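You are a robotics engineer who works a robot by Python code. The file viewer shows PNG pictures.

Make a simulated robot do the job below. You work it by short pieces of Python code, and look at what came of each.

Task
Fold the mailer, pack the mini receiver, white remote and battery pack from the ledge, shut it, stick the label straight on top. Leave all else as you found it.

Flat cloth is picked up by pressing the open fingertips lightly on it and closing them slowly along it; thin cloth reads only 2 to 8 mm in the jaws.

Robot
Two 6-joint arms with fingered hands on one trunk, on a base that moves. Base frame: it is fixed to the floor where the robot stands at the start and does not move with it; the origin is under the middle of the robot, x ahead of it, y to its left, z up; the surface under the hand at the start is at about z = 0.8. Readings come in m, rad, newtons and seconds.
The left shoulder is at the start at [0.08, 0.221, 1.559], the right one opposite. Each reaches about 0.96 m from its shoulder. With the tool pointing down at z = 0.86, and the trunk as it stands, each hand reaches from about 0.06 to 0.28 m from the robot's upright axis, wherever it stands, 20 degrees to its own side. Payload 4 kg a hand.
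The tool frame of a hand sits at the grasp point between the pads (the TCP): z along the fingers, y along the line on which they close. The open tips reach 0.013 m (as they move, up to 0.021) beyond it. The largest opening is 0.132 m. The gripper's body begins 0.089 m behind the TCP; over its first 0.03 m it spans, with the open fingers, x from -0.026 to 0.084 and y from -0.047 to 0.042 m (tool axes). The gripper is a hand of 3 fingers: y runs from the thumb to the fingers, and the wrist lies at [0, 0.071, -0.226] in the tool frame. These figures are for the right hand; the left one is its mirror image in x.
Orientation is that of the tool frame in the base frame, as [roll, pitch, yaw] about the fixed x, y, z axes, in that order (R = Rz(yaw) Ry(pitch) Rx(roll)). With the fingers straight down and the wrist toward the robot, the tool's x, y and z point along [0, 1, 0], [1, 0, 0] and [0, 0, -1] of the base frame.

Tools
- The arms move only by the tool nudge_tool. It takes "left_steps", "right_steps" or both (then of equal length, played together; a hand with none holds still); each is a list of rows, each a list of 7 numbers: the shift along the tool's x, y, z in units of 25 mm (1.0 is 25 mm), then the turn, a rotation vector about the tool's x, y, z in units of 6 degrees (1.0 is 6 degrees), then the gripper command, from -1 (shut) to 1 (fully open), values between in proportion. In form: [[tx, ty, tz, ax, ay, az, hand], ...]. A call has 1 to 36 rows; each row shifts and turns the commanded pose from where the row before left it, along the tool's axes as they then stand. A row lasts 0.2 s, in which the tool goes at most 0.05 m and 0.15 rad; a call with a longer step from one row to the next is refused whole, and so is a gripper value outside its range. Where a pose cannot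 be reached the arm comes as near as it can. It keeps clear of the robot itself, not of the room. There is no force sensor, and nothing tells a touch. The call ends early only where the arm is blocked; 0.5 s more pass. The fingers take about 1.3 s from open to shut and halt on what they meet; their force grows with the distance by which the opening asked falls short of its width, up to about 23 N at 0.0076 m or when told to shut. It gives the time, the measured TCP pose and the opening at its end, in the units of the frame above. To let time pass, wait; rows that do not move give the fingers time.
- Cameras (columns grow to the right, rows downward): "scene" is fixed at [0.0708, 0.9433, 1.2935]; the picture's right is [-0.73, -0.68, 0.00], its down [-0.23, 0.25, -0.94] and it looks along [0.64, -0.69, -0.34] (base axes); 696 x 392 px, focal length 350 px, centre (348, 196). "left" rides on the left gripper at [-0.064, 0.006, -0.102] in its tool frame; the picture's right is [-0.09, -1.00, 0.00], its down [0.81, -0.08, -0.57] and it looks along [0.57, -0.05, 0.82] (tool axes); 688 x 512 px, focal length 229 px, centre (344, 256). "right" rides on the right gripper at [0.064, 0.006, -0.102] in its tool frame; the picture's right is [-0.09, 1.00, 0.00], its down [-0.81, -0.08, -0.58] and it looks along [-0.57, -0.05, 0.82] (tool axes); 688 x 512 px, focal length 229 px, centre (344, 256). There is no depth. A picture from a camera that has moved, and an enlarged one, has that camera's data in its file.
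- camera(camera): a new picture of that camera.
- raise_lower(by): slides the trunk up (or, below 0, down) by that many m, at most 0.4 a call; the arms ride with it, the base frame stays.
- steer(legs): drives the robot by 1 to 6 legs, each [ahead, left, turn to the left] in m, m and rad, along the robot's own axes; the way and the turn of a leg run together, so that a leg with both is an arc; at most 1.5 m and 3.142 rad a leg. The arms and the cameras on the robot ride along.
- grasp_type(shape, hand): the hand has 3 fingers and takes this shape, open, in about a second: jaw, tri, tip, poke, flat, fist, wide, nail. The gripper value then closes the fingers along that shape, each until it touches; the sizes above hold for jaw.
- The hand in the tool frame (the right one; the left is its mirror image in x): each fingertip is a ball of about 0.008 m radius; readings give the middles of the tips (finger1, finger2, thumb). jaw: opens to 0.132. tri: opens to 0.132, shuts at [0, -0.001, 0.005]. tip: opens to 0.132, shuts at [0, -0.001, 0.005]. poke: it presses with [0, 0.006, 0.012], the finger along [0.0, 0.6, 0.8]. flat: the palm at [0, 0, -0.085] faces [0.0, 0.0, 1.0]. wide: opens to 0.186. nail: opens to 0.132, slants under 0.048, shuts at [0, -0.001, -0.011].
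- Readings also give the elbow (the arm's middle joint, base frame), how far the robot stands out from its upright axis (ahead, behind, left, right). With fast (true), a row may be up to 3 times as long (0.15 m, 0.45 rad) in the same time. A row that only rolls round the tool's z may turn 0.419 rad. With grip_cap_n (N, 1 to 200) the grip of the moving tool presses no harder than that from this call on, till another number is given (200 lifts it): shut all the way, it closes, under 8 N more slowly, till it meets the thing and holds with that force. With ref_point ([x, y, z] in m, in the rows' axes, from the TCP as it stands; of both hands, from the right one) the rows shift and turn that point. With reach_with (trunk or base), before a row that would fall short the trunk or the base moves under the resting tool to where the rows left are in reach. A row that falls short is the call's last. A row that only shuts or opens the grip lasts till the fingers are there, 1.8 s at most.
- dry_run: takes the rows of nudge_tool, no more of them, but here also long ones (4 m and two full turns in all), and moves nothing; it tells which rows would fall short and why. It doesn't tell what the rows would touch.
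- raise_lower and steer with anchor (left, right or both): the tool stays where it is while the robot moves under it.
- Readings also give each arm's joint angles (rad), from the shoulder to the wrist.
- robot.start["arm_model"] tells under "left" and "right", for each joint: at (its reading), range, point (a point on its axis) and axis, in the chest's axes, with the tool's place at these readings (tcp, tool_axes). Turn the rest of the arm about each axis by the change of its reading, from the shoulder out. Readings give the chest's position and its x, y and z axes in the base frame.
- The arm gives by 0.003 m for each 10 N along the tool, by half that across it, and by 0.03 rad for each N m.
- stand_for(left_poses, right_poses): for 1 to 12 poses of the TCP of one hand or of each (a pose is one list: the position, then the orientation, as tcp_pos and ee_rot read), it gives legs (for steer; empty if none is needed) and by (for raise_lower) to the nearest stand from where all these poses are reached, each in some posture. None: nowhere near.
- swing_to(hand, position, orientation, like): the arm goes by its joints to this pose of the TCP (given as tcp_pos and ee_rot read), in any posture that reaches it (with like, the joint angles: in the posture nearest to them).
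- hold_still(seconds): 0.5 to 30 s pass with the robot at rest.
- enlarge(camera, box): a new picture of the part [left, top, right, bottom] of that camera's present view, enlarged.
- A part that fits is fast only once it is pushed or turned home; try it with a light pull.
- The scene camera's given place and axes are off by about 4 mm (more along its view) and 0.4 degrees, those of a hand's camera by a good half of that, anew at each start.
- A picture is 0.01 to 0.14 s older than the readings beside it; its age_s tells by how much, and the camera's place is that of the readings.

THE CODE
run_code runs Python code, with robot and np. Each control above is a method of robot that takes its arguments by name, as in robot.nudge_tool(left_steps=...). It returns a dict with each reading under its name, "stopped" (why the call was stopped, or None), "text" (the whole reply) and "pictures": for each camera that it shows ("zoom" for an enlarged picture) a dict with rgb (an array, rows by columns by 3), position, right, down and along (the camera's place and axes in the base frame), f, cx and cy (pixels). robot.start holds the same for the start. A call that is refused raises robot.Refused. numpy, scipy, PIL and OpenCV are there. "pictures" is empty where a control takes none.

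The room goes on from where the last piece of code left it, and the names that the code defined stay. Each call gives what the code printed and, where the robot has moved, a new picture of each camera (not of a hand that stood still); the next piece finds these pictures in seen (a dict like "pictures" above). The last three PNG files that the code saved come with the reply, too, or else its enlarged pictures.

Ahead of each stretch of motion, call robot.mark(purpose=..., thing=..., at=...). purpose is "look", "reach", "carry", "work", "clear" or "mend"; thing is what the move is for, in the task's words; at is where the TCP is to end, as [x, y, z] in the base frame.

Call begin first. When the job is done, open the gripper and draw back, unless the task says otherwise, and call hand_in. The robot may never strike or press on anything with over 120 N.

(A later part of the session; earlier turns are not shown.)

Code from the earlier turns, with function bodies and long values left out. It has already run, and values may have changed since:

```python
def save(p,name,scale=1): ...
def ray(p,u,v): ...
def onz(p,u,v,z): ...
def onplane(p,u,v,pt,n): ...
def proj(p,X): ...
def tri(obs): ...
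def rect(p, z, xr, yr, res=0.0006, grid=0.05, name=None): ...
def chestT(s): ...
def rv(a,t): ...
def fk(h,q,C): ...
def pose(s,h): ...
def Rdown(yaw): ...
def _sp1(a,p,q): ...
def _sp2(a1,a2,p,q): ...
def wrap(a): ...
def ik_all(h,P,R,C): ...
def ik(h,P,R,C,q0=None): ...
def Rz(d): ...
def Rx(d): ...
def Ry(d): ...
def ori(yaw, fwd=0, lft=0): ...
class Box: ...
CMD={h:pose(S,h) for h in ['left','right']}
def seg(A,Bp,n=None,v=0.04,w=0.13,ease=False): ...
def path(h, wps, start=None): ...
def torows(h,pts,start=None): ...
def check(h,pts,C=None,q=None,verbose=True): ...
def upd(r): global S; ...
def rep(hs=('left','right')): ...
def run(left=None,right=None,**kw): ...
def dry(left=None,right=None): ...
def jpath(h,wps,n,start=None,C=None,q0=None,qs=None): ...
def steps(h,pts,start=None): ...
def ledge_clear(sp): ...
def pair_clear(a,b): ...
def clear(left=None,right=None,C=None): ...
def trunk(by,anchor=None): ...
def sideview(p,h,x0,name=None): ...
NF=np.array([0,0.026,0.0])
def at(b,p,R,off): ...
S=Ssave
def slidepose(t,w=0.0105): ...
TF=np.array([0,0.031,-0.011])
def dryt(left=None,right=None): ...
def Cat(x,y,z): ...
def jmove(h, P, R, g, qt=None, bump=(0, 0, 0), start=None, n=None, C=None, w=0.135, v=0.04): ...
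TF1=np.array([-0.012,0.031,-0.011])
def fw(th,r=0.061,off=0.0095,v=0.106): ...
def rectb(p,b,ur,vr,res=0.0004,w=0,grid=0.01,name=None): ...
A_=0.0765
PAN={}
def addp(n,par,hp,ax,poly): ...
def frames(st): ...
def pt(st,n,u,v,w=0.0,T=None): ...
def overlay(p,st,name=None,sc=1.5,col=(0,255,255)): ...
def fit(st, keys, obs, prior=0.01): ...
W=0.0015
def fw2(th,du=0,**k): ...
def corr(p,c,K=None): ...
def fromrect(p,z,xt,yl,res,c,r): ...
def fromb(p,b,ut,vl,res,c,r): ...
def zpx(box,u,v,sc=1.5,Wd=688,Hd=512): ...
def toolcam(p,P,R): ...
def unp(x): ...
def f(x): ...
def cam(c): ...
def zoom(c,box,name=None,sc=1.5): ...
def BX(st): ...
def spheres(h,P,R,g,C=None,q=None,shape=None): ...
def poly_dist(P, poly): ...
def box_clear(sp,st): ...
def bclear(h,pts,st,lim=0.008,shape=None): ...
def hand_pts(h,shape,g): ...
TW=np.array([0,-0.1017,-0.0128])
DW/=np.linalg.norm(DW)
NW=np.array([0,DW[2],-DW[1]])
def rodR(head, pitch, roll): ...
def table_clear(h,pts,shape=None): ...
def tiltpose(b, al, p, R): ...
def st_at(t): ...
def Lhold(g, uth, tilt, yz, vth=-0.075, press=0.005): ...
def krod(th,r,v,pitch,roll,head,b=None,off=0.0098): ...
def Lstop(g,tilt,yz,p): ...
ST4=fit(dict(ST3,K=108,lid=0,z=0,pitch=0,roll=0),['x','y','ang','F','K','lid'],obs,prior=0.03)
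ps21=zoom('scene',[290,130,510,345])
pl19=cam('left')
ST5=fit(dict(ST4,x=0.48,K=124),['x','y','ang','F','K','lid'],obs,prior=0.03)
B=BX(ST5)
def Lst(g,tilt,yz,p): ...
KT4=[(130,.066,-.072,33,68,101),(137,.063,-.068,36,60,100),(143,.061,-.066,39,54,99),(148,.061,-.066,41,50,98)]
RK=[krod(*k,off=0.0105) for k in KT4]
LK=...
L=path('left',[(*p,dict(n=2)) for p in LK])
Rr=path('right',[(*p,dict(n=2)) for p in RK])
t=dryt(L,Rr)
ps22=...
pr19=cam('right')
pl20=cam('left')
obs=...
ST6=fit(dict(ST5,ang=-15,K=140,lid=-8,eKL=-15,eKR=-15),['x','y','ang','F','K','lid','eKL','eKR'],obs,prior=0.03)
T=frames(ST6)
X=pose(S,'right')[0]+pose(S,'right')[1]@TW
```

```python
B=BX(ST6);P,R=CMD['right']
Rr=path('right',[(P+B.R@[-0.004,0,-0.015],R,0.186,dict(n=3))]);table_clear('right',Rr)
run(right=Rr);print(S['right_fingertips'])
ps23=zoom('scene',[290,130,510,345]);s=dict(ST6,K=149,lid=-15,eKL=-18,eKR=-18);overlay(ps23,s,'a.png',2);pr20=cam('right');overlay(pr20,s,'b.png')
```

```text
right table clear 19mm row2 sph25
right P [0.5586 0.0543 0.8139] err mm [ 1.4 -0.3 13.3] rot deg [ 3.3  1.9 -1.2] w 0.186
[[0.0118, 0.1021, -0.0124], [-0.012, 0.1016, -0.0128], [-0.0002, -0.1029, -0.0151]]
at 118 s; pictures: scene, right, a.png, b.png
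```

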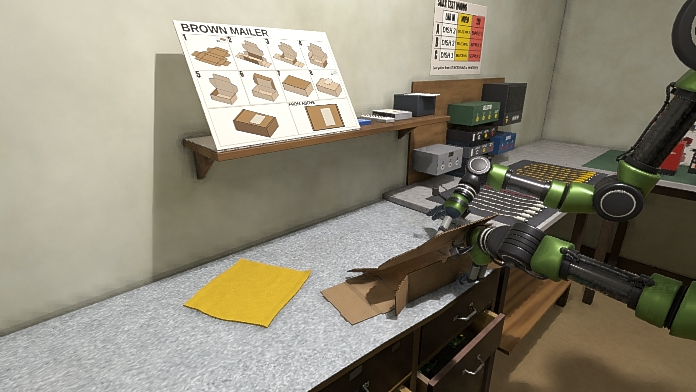

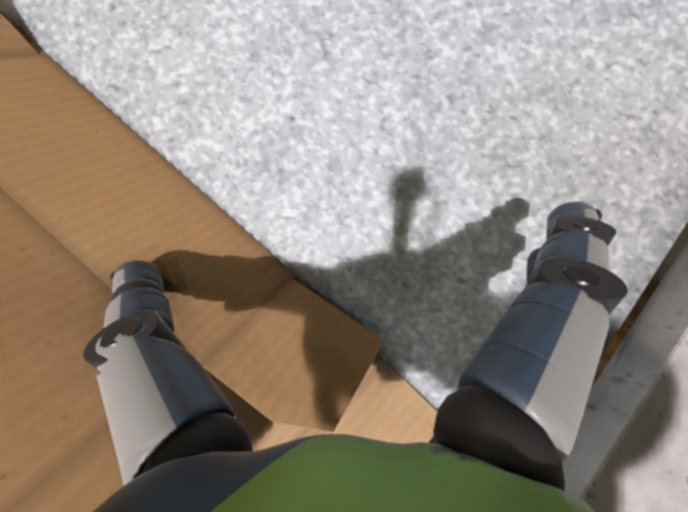

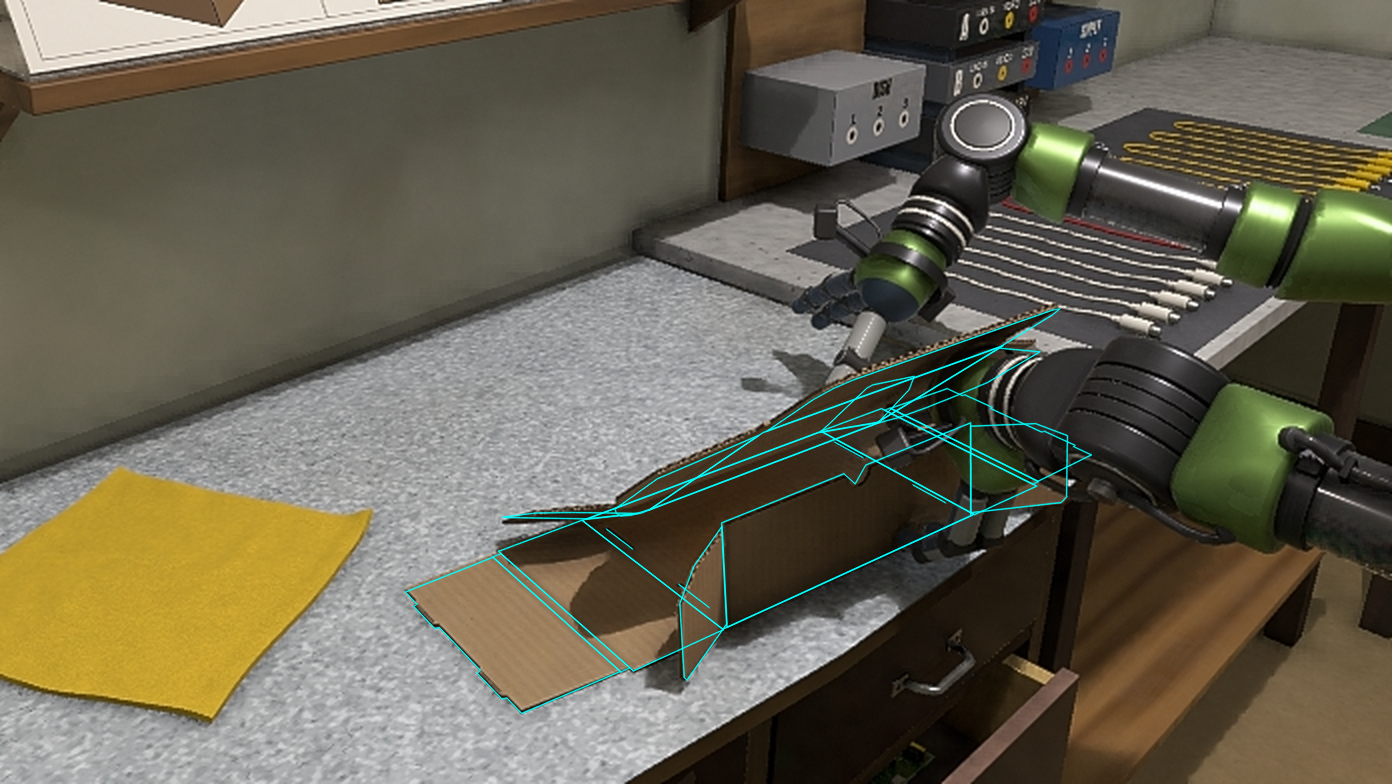

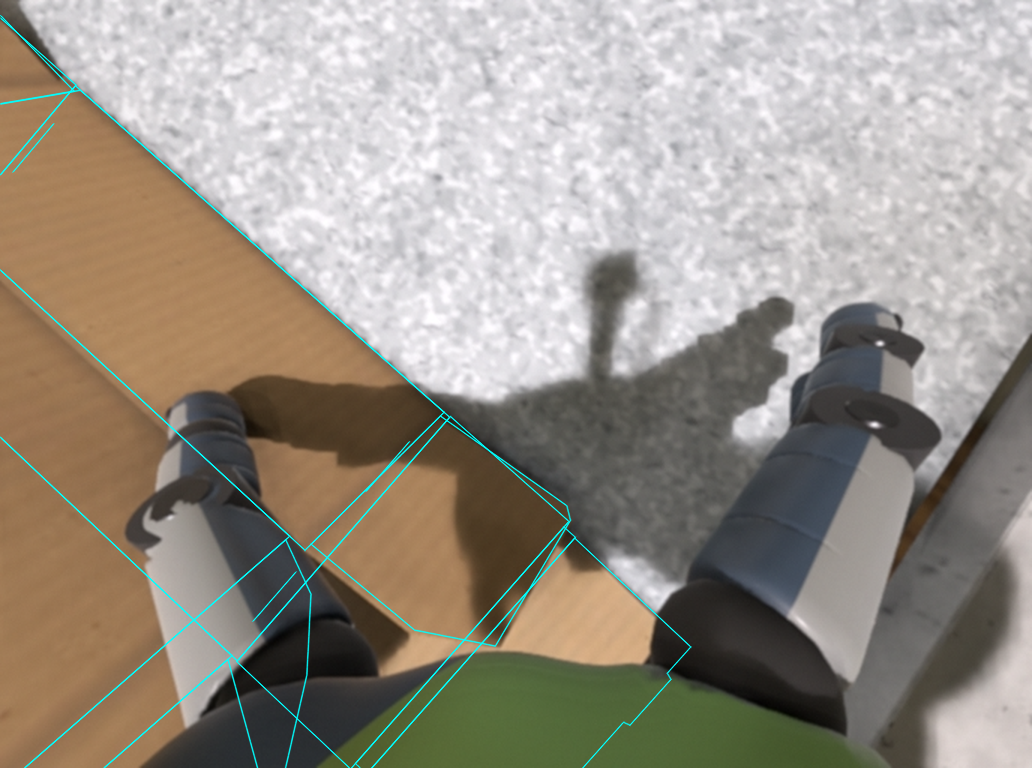

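```python
KT5=[(146,.061,-.068,41,50,100),(134,.061,-.070,41,50,103),(120,.060,-.074,41,48,106),(106,.058,-.082,42,45,108),(92,.055,-.095,43,42,110),(80,.05,-.115,44,38,110)]
Rr=path('right',[(*krod(*k,off=0.012),dict(n=1)) for k in KT5]+[(*at(B,(0.125,-0.17,0.032),rodR(105,47,30),TW),0.186,dict(n=3))]);check('right',Rr);table_clear('right',Rr);print(steps('right',Rr))
bclear('right',Rr,[dict(ST6,K=max(86,a),lid=-15,eKL=-18,eKR=-18) for a in [146,134,120,106,92,86,86,86,86]]);clear(None,Rr)
robot.mark(purpose='clear',thing='mailer back wall',at=[float(x) for x in Rr[-1][0]])
run(right=Rr)
ps24=zoom('scene',[290,130,510,345]);s=dict(ST6,K=86,F=90,lid=-15,eKL=-18,eKR=-18);overlay(ps24,s,'a.png',2);pr21=cam('right');overlay(pr21,s,'b.png');pl21=cam('left');overlay(pl21,s,'c.png')
```

```text
right rows 9 min margin 0.34 at 8 max dq 0.07 q end [ 0.01  0.39  0.    1.31  0.71 -1.67  1.12]
right table clear 1mm row8 sph16
(np.float64(0.026774961142438904), np.float64(0.07243671055923749))
right near: {'K': '2mm row2 sph33', 'lid': '6mm row4 sph28', 'eKR': '4mm row5 sph28', 'dR': '-3mm row4 sph3'}
clear ledgeL,ledgeR,pair,zL,zR [0.374 0.117 0.067 0.779 0.8  ] at [0 8 0 0 8]
right P [ 0.6075 -0.0777  0.8062] err mm [ 1.1 -1.2  2.7] rot deg [ 0.3  0.3 -0.1] w 0.186
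at 120 s; pictures: scene, right, a.png, b.png, c.png
```

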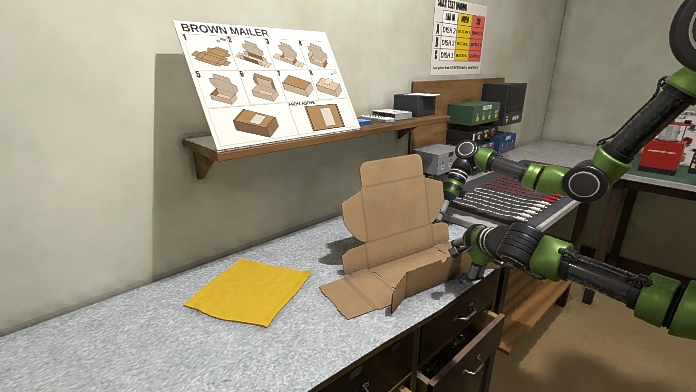

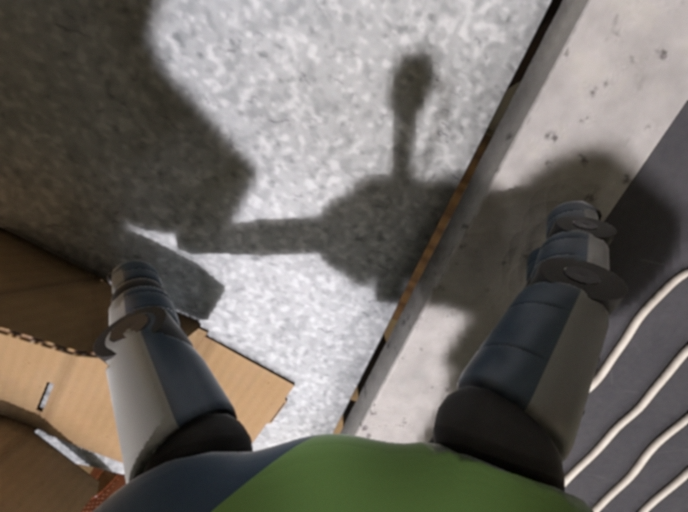

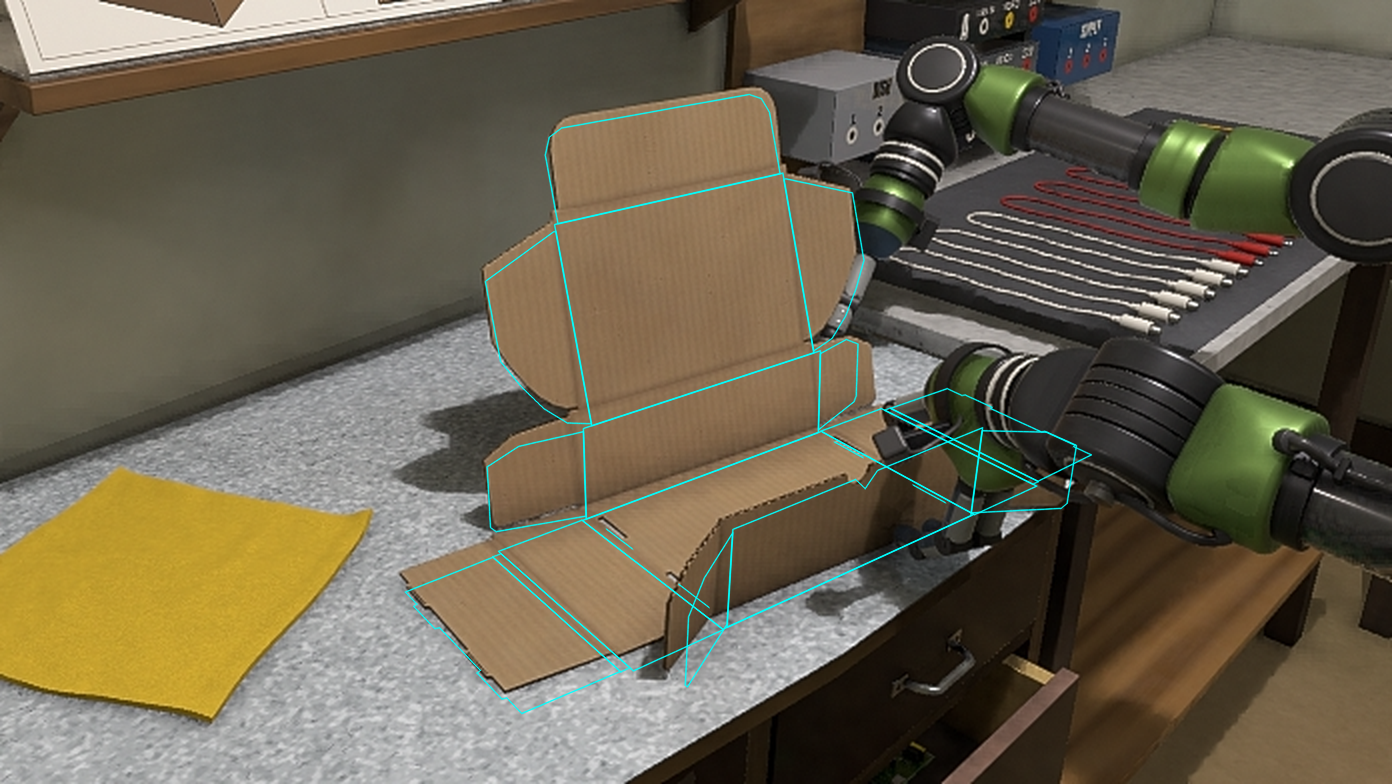

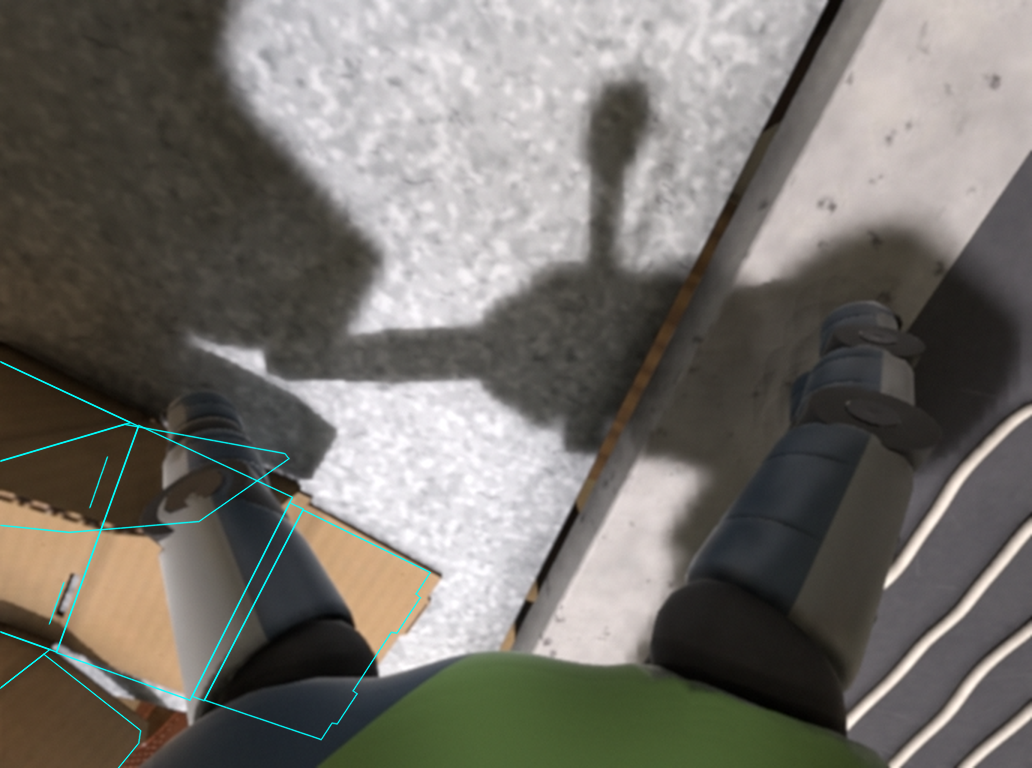

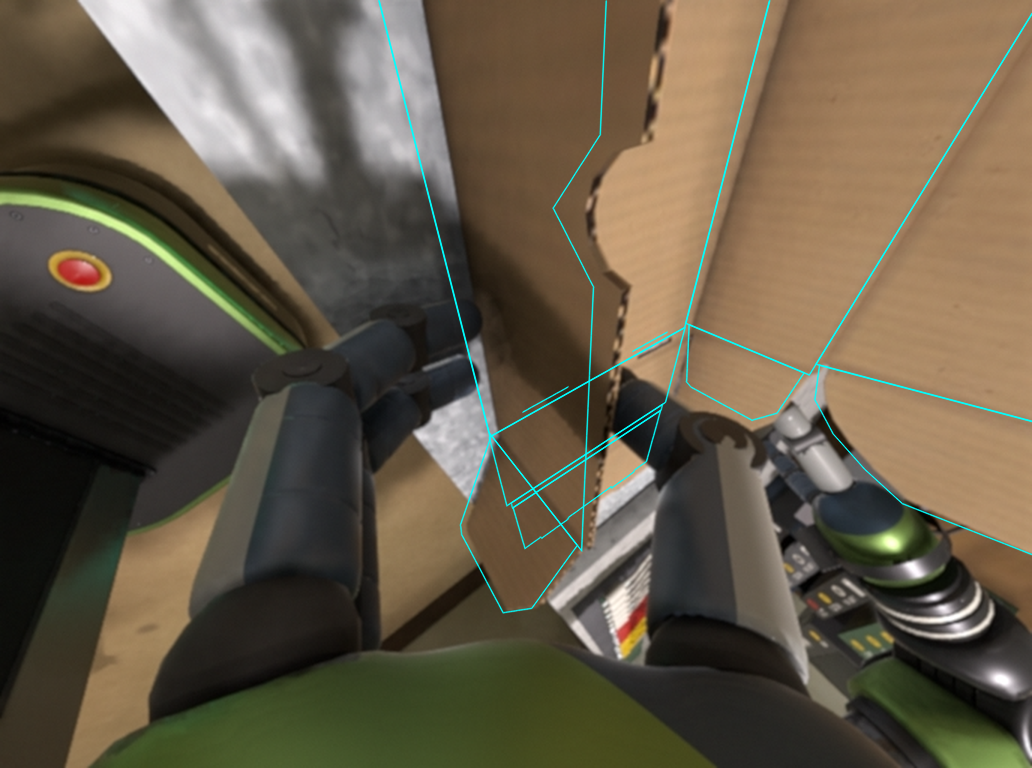

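```python
ps25=cam('scene'); save(ps25,'s25.png',2)
pz25=zoom('scene',[290,130,510,345],'z25.png',2)
pr22=cam('right'); pl22=cam('left')
save(pr22,'r22.png',2); 
print(rep())
import inspect
print(ST6)
```

```text
left P [0.4028 0.1744 0.8058] err mm [0.4 1.2 0.4] rot deg [ 0.  -0.2  0. ] w 0.0246
right P [ 0.6075 -0.0777  0.8062] err mm [ 1.1 -1.2  2.7] rot deg [ 0.3  0.3 -0.1] w 0.186
None
{'x': np.float64(0.4840299023181292), 'y': np.float64(0.21190186617428666), 'ang': np.float64(-14.21810473631093), 'F': np.float64(98.1146662427175), 'eFL': -28, 'eFR': np.float64(-28.437662611142184), 'K': np.float64(142.224412067125), 'lid': np.float64(-6.546990007439048), 'dR': np.float64(7.846872114279153), 'eKR': np.float64(-6.857638418708355), 'z': 0, 'pitch': 0, 'roll': 0, 'eKL': np.float64(-6.448549596680724)}
at 120 s; pictures: s25.png, z25.png, r22.png
```

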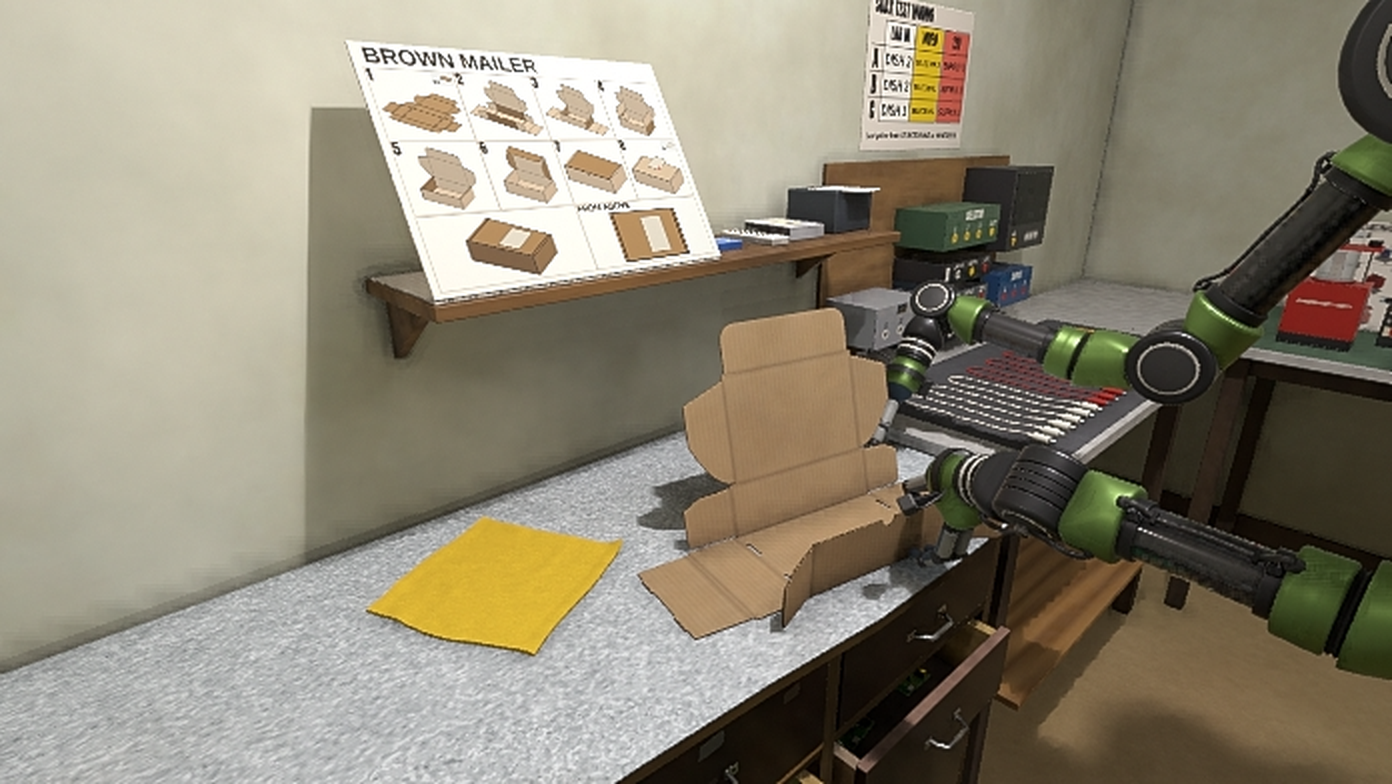

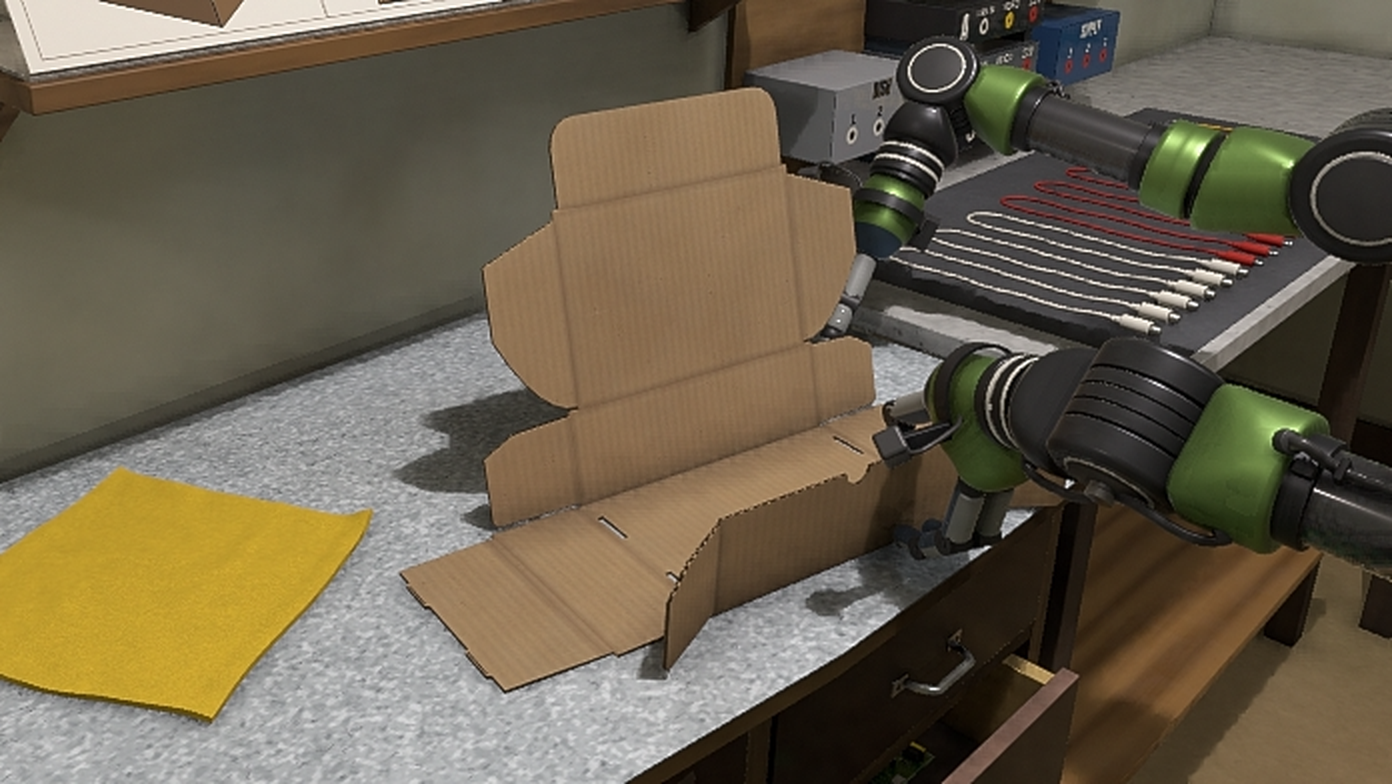

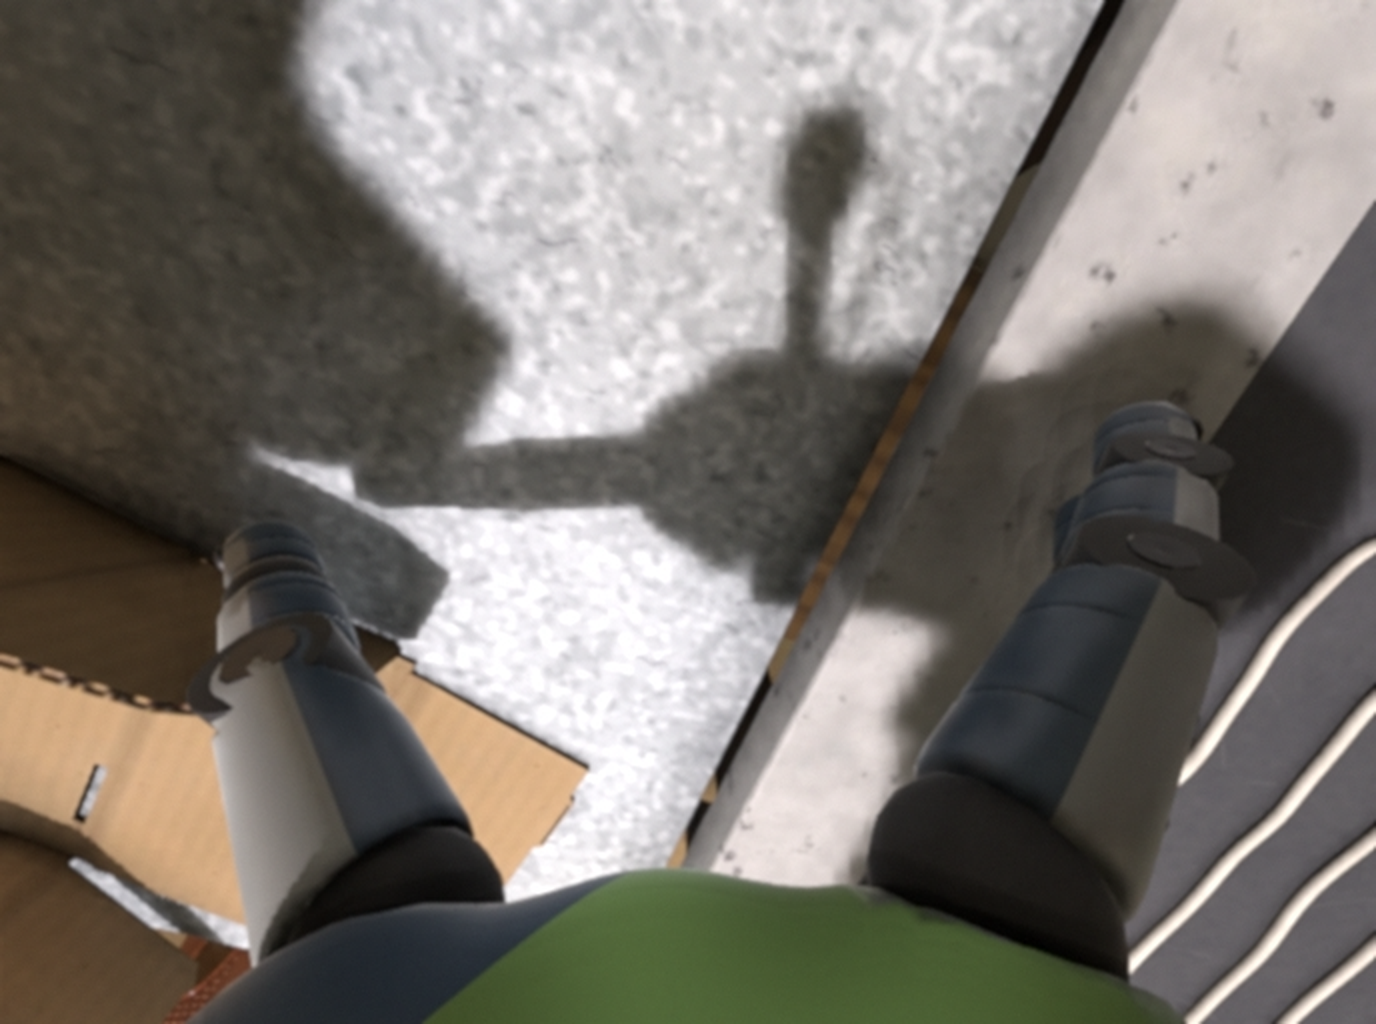

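```python
save(pl22,'l22.png',2)
for n,p in PAN.items(): print(n,p['par'],p.get('ax'),p.get('hp'),np.round(p['poly'],4).tolist())
print(TW,DW,NW,TF,TF1,NF)
```

```text
base None [1. 0. 0.] [0. 0. 0.] [[-0.0765, -0.123], [0.0765, -0.123], [0.0765, 0.123], [-0.0765, 0.123]]
F base [0. 1. 0.] [-0.0765  0.      0.    ] [[-0.0765, -0.1195], [-0.0765, 0.1195], [-0.1495, 0.1195], [-0.1495, 0.0105], [-0.139, 0.0], [-0.1495, -0.0105], [-0.1495, -0.1195]]
K base [ 0. -1.  0.] [0.0765 0.     0.    ] [[0.0765, -0.1195], [0.0765, 0.1195], [0.1495, 0.1195], [0.1495, -0.1195]]
lid K [ 0. -1.  0.] [0.1495 0.     0.    ] [[0.1495, -0.112], [0.1495, 0.112], [0.298, 0.112], [0.298, -0.112]]
tuck lid [ 0. -1.  0.] [0.298 0.    0.   ] [[0.298, -0.109], [0.298, 0.109], [0.348, 0.109], [0.36, 0.103], [0.365, 0.091], [0.365, -0.091], [0.36, -0.103], [0.348, -0.109]]
eFL F [1. 0. 0.] [0.     0.1195 0.    ] [[-0.079, 0.1195], [-0.079, 0.188], [-0.083, 0.192], [-0.1315, 0.192], [-0.1435, 0.168], [-0.147, 0.1195]]
eKL K [1. 0. 0.] [0.     0.1195 0.    ] [[0.079, 0.1195], [0.079, 0.188], [0.083, 0.192], [0.1315, 0.192], [0.1435, 0.168], [0.147, 0.1195]]
dL lid [1. 0. 0.] [0.    0.112 0.   ] [[0.151, 0.112], [0.157, 0.132], [0.172, 0.149], [0.192, 0.164], [0.213, 0.1765], [0.27, 0.1765], [0.293, 0.114], [0.293, 0.112]]
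oL base [1. 0. 0.] [0.    0.123 0.   ] [[-0.077, 0.123], [-0.077, 0.196], [0.077, 0.196], [0.077, 0.123]]
sL oL [1. 0. 0.] [0.    0.196 0.   ] [[-0.0735, 0.196], [-0.0735, 0.203], [0.0735, 0.203], [0.0735, 0.196]]
iL sL [1. 0. 0.] [0.    0.203 0.   ] [[-0.073, 0.203], [-0.071, 0.274], [-0.055, 0.274], [-0.054, 0.277], [-0.026, 0.277], [-0.025, 0.274], [0.025, 0.274], [0.026, 0.277], [0.054, 0.277], [0.055, 0.274], [0.071, 0.274], [0.073, 0.203]]
eFR F [-1.  0.  0.] [ 0.     -0.1195  0.    ] [[-0.079, -0.1195], [-0.079, -0.188], [-0.083, -0.192], [-0.1315, -0.192], [-0.1435, -0.168], [-0.147, -0.1195]]
eKR K [-1.  0.  0.] [ 0.     -0.1195  0.    ] [[0.079, -0.1195], [0.079, -0.188], [0.083, -0.192], [0.1315, -0.192], [0.1435, -0.168], [0.147, -0.1195]]
dR lid [-1.  0.  0.] [ 0.    -0.112  0.   ] [[0.151, -0.112], [0.157, -0.132], [0.172, -0.149], [0.192, -0.164], [0.213, -0.1765], [0.27, -0.1765], [0.293, -0.114], [0.293, -0.112]]
oR base [-1.  0.  0.] [ 0.    -0.123  0.   ] [[-0.077, -0.123], [-0.077, -0.196], [0.077, -0.196], [0.077, -0.123]]
sR oR [-1.  0.  0.] [ 0.    -0.196  0.   ] [[-0.0735, -0.196], [-0.0735, -0.203], [0.0735, -0.203], [0.0735, -0.196]]
iR sR [-1.  0.  0.] [ 0.    -0.203  0.   ] [[-0.073, -0.203], [-0.071, -0.274], [-0.055, -0.274], [-0.054, -0.277], [-0.026, -0.277], [-0.025, -0.274], [0.025, -0.274], [0.026, -0.277], [0.054, -0.277], [0.055, -0.274], [0.071, -0.274], [0.073, -0.203]]
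[ 0.     -0.1017 -0.0128] [ 0.     -0.6801  0.7331] [0.     0.7331 0.6801] [ 0.     0.031 -0.011] [-0.012  0.031 -0.011] [0.    0.026 0.   ]
at 120 s; pictures: l22.png
```

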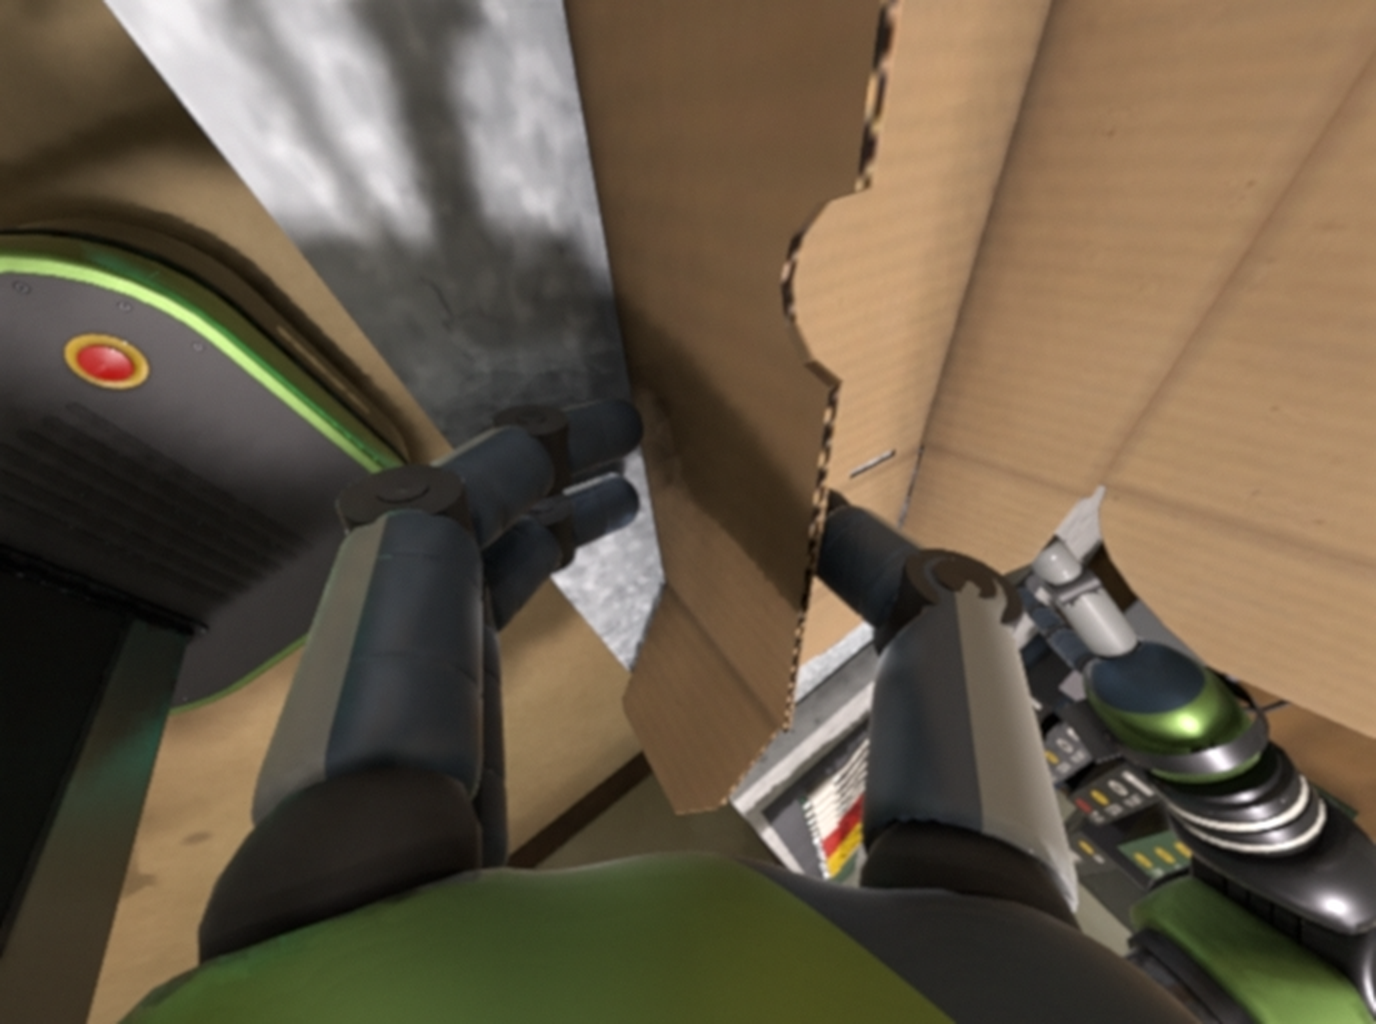

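```python
obs=[(pz25,2,'iL',(0.071,0.274,W),(401,573)),(pz25,2,'iL',(-0.071,0.274,W),(505,690)),
(pz25,2,'base',(0.056,0.1165,W),(602,517)),(pz25,2,'base',(0.025,0.1165,W),(625,538)),
(pz25,2,'base',(0.056,-0.1165,W),(836,436)),(pz25,2,'base',(0.025,-0.1165,W),(862,453)),
(pz25,2,'eFL',(-0.079,0.192,0),(666,671)),(pz25,2,'F',(-0.1495,0.1195,0),(719,519)),
(pz25,2,'eKL',(0.1315,0.192,W),(484,460)),(pz25,2,'K',(0.1495,0.112,W),(577,409)),(pz25,2,'K',(0.1495,-0.112,W),(806,342)),
(pz25,2,'lid',(0.298,0.109,W),(556,211)),(pz25,2,'lid',(0.298,-0.109,W),(781,164)),
(pz25,2,'dL',(0.27,0.1765,W),(482,267)),(pz25,2,'dR',(0.27,-0.1765,W),(850,187)),
(pz25,2,'eKR',(0.1315,-0.192,W),(871,346)),
(pz25,2,'tuck',((0.365,0.09,W),(0.365,-0.09,W)),(660,102)),
(pr22,2,'iR',(0.071,-0.274,W),(588,768)),(pr22,2,'eKR',(0.079,-0.192,0),(399,650)),
(pl22,2,'base',(0.056,-0.1165,W),(895,454)),(pl22,2,'base',(0.025,-0.1165,W),(851,474)),
(pl22,2,'F',(-0.1495,-0.1195,0),(790,727)),(pl22,2,'eFR',(-0.079,-0.192,0),(623,700)),(pl22,2,'F',(-0.0765,-0.1195,-W),(665,581)),
(pl22,2,'F',((-0.1495,0.1,0),(-0.1495,0.02,0)),(876,90)),
]
st=dict(ST6);st.update(x=0.49,y=0.21,ang=-17,F=92,K=86,lid=-15,eKL=-18,eKR=-10,tuck=0,dL=0)
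ST7=fit(st,['x','y','ang','F','K','lid','tuck','eFL','eFR','eKL','eKR','dL','dR'],obs)
overlay(pz25,ST7,'o1.png',2);overlay(pr22,ST7,'o2.png',2);overlay(pl22,ST7,'o3.png',2)
B=BX(ST7)
for h in ['left','right']:
    P,R=CMD[h];print(h,B.inv(P).round(4),np.round(S[h+'_joint angles'],2))
print(B.inv(CMD['right'][0]+CMD['right'][1]@TW))
```

```text
{'x': 0.4932, 'y': 0.2044, 'ang': -16.4, 'F': 89.3, 'K': 74.4, 'lid': 0.7, 'tuck': -3.5, 'eFL': -26.9, 'eFR': -27.0, 'eKL': -6.7, 'eKR': -4.0, 'dL': 1.3, 'dR': 4.9} res mm [1.2 0.5 0.3 1.4 1.1 0.5 1.6 0.9 0.3 1.7 2.7 1.8 3.2 1.1 1.4 1.8 1.2 2.2 2.7 2.1 0.5 0.2 0.  2.8 1. ]
left [-0.0784 -0.0555  0.0284] [-0.14 -0.48  0.    2.07  0.79 -0.48  2.3 ]
right [ 0.1878 -0.2376  0.0265] [ 0.01  0.38  0.    1.36  0.72 -1.69  1.14]
[ 0.1204 -0.1605  0.032 ]
at 120 s; pictures: o1.png, o2.png, o3.png
```

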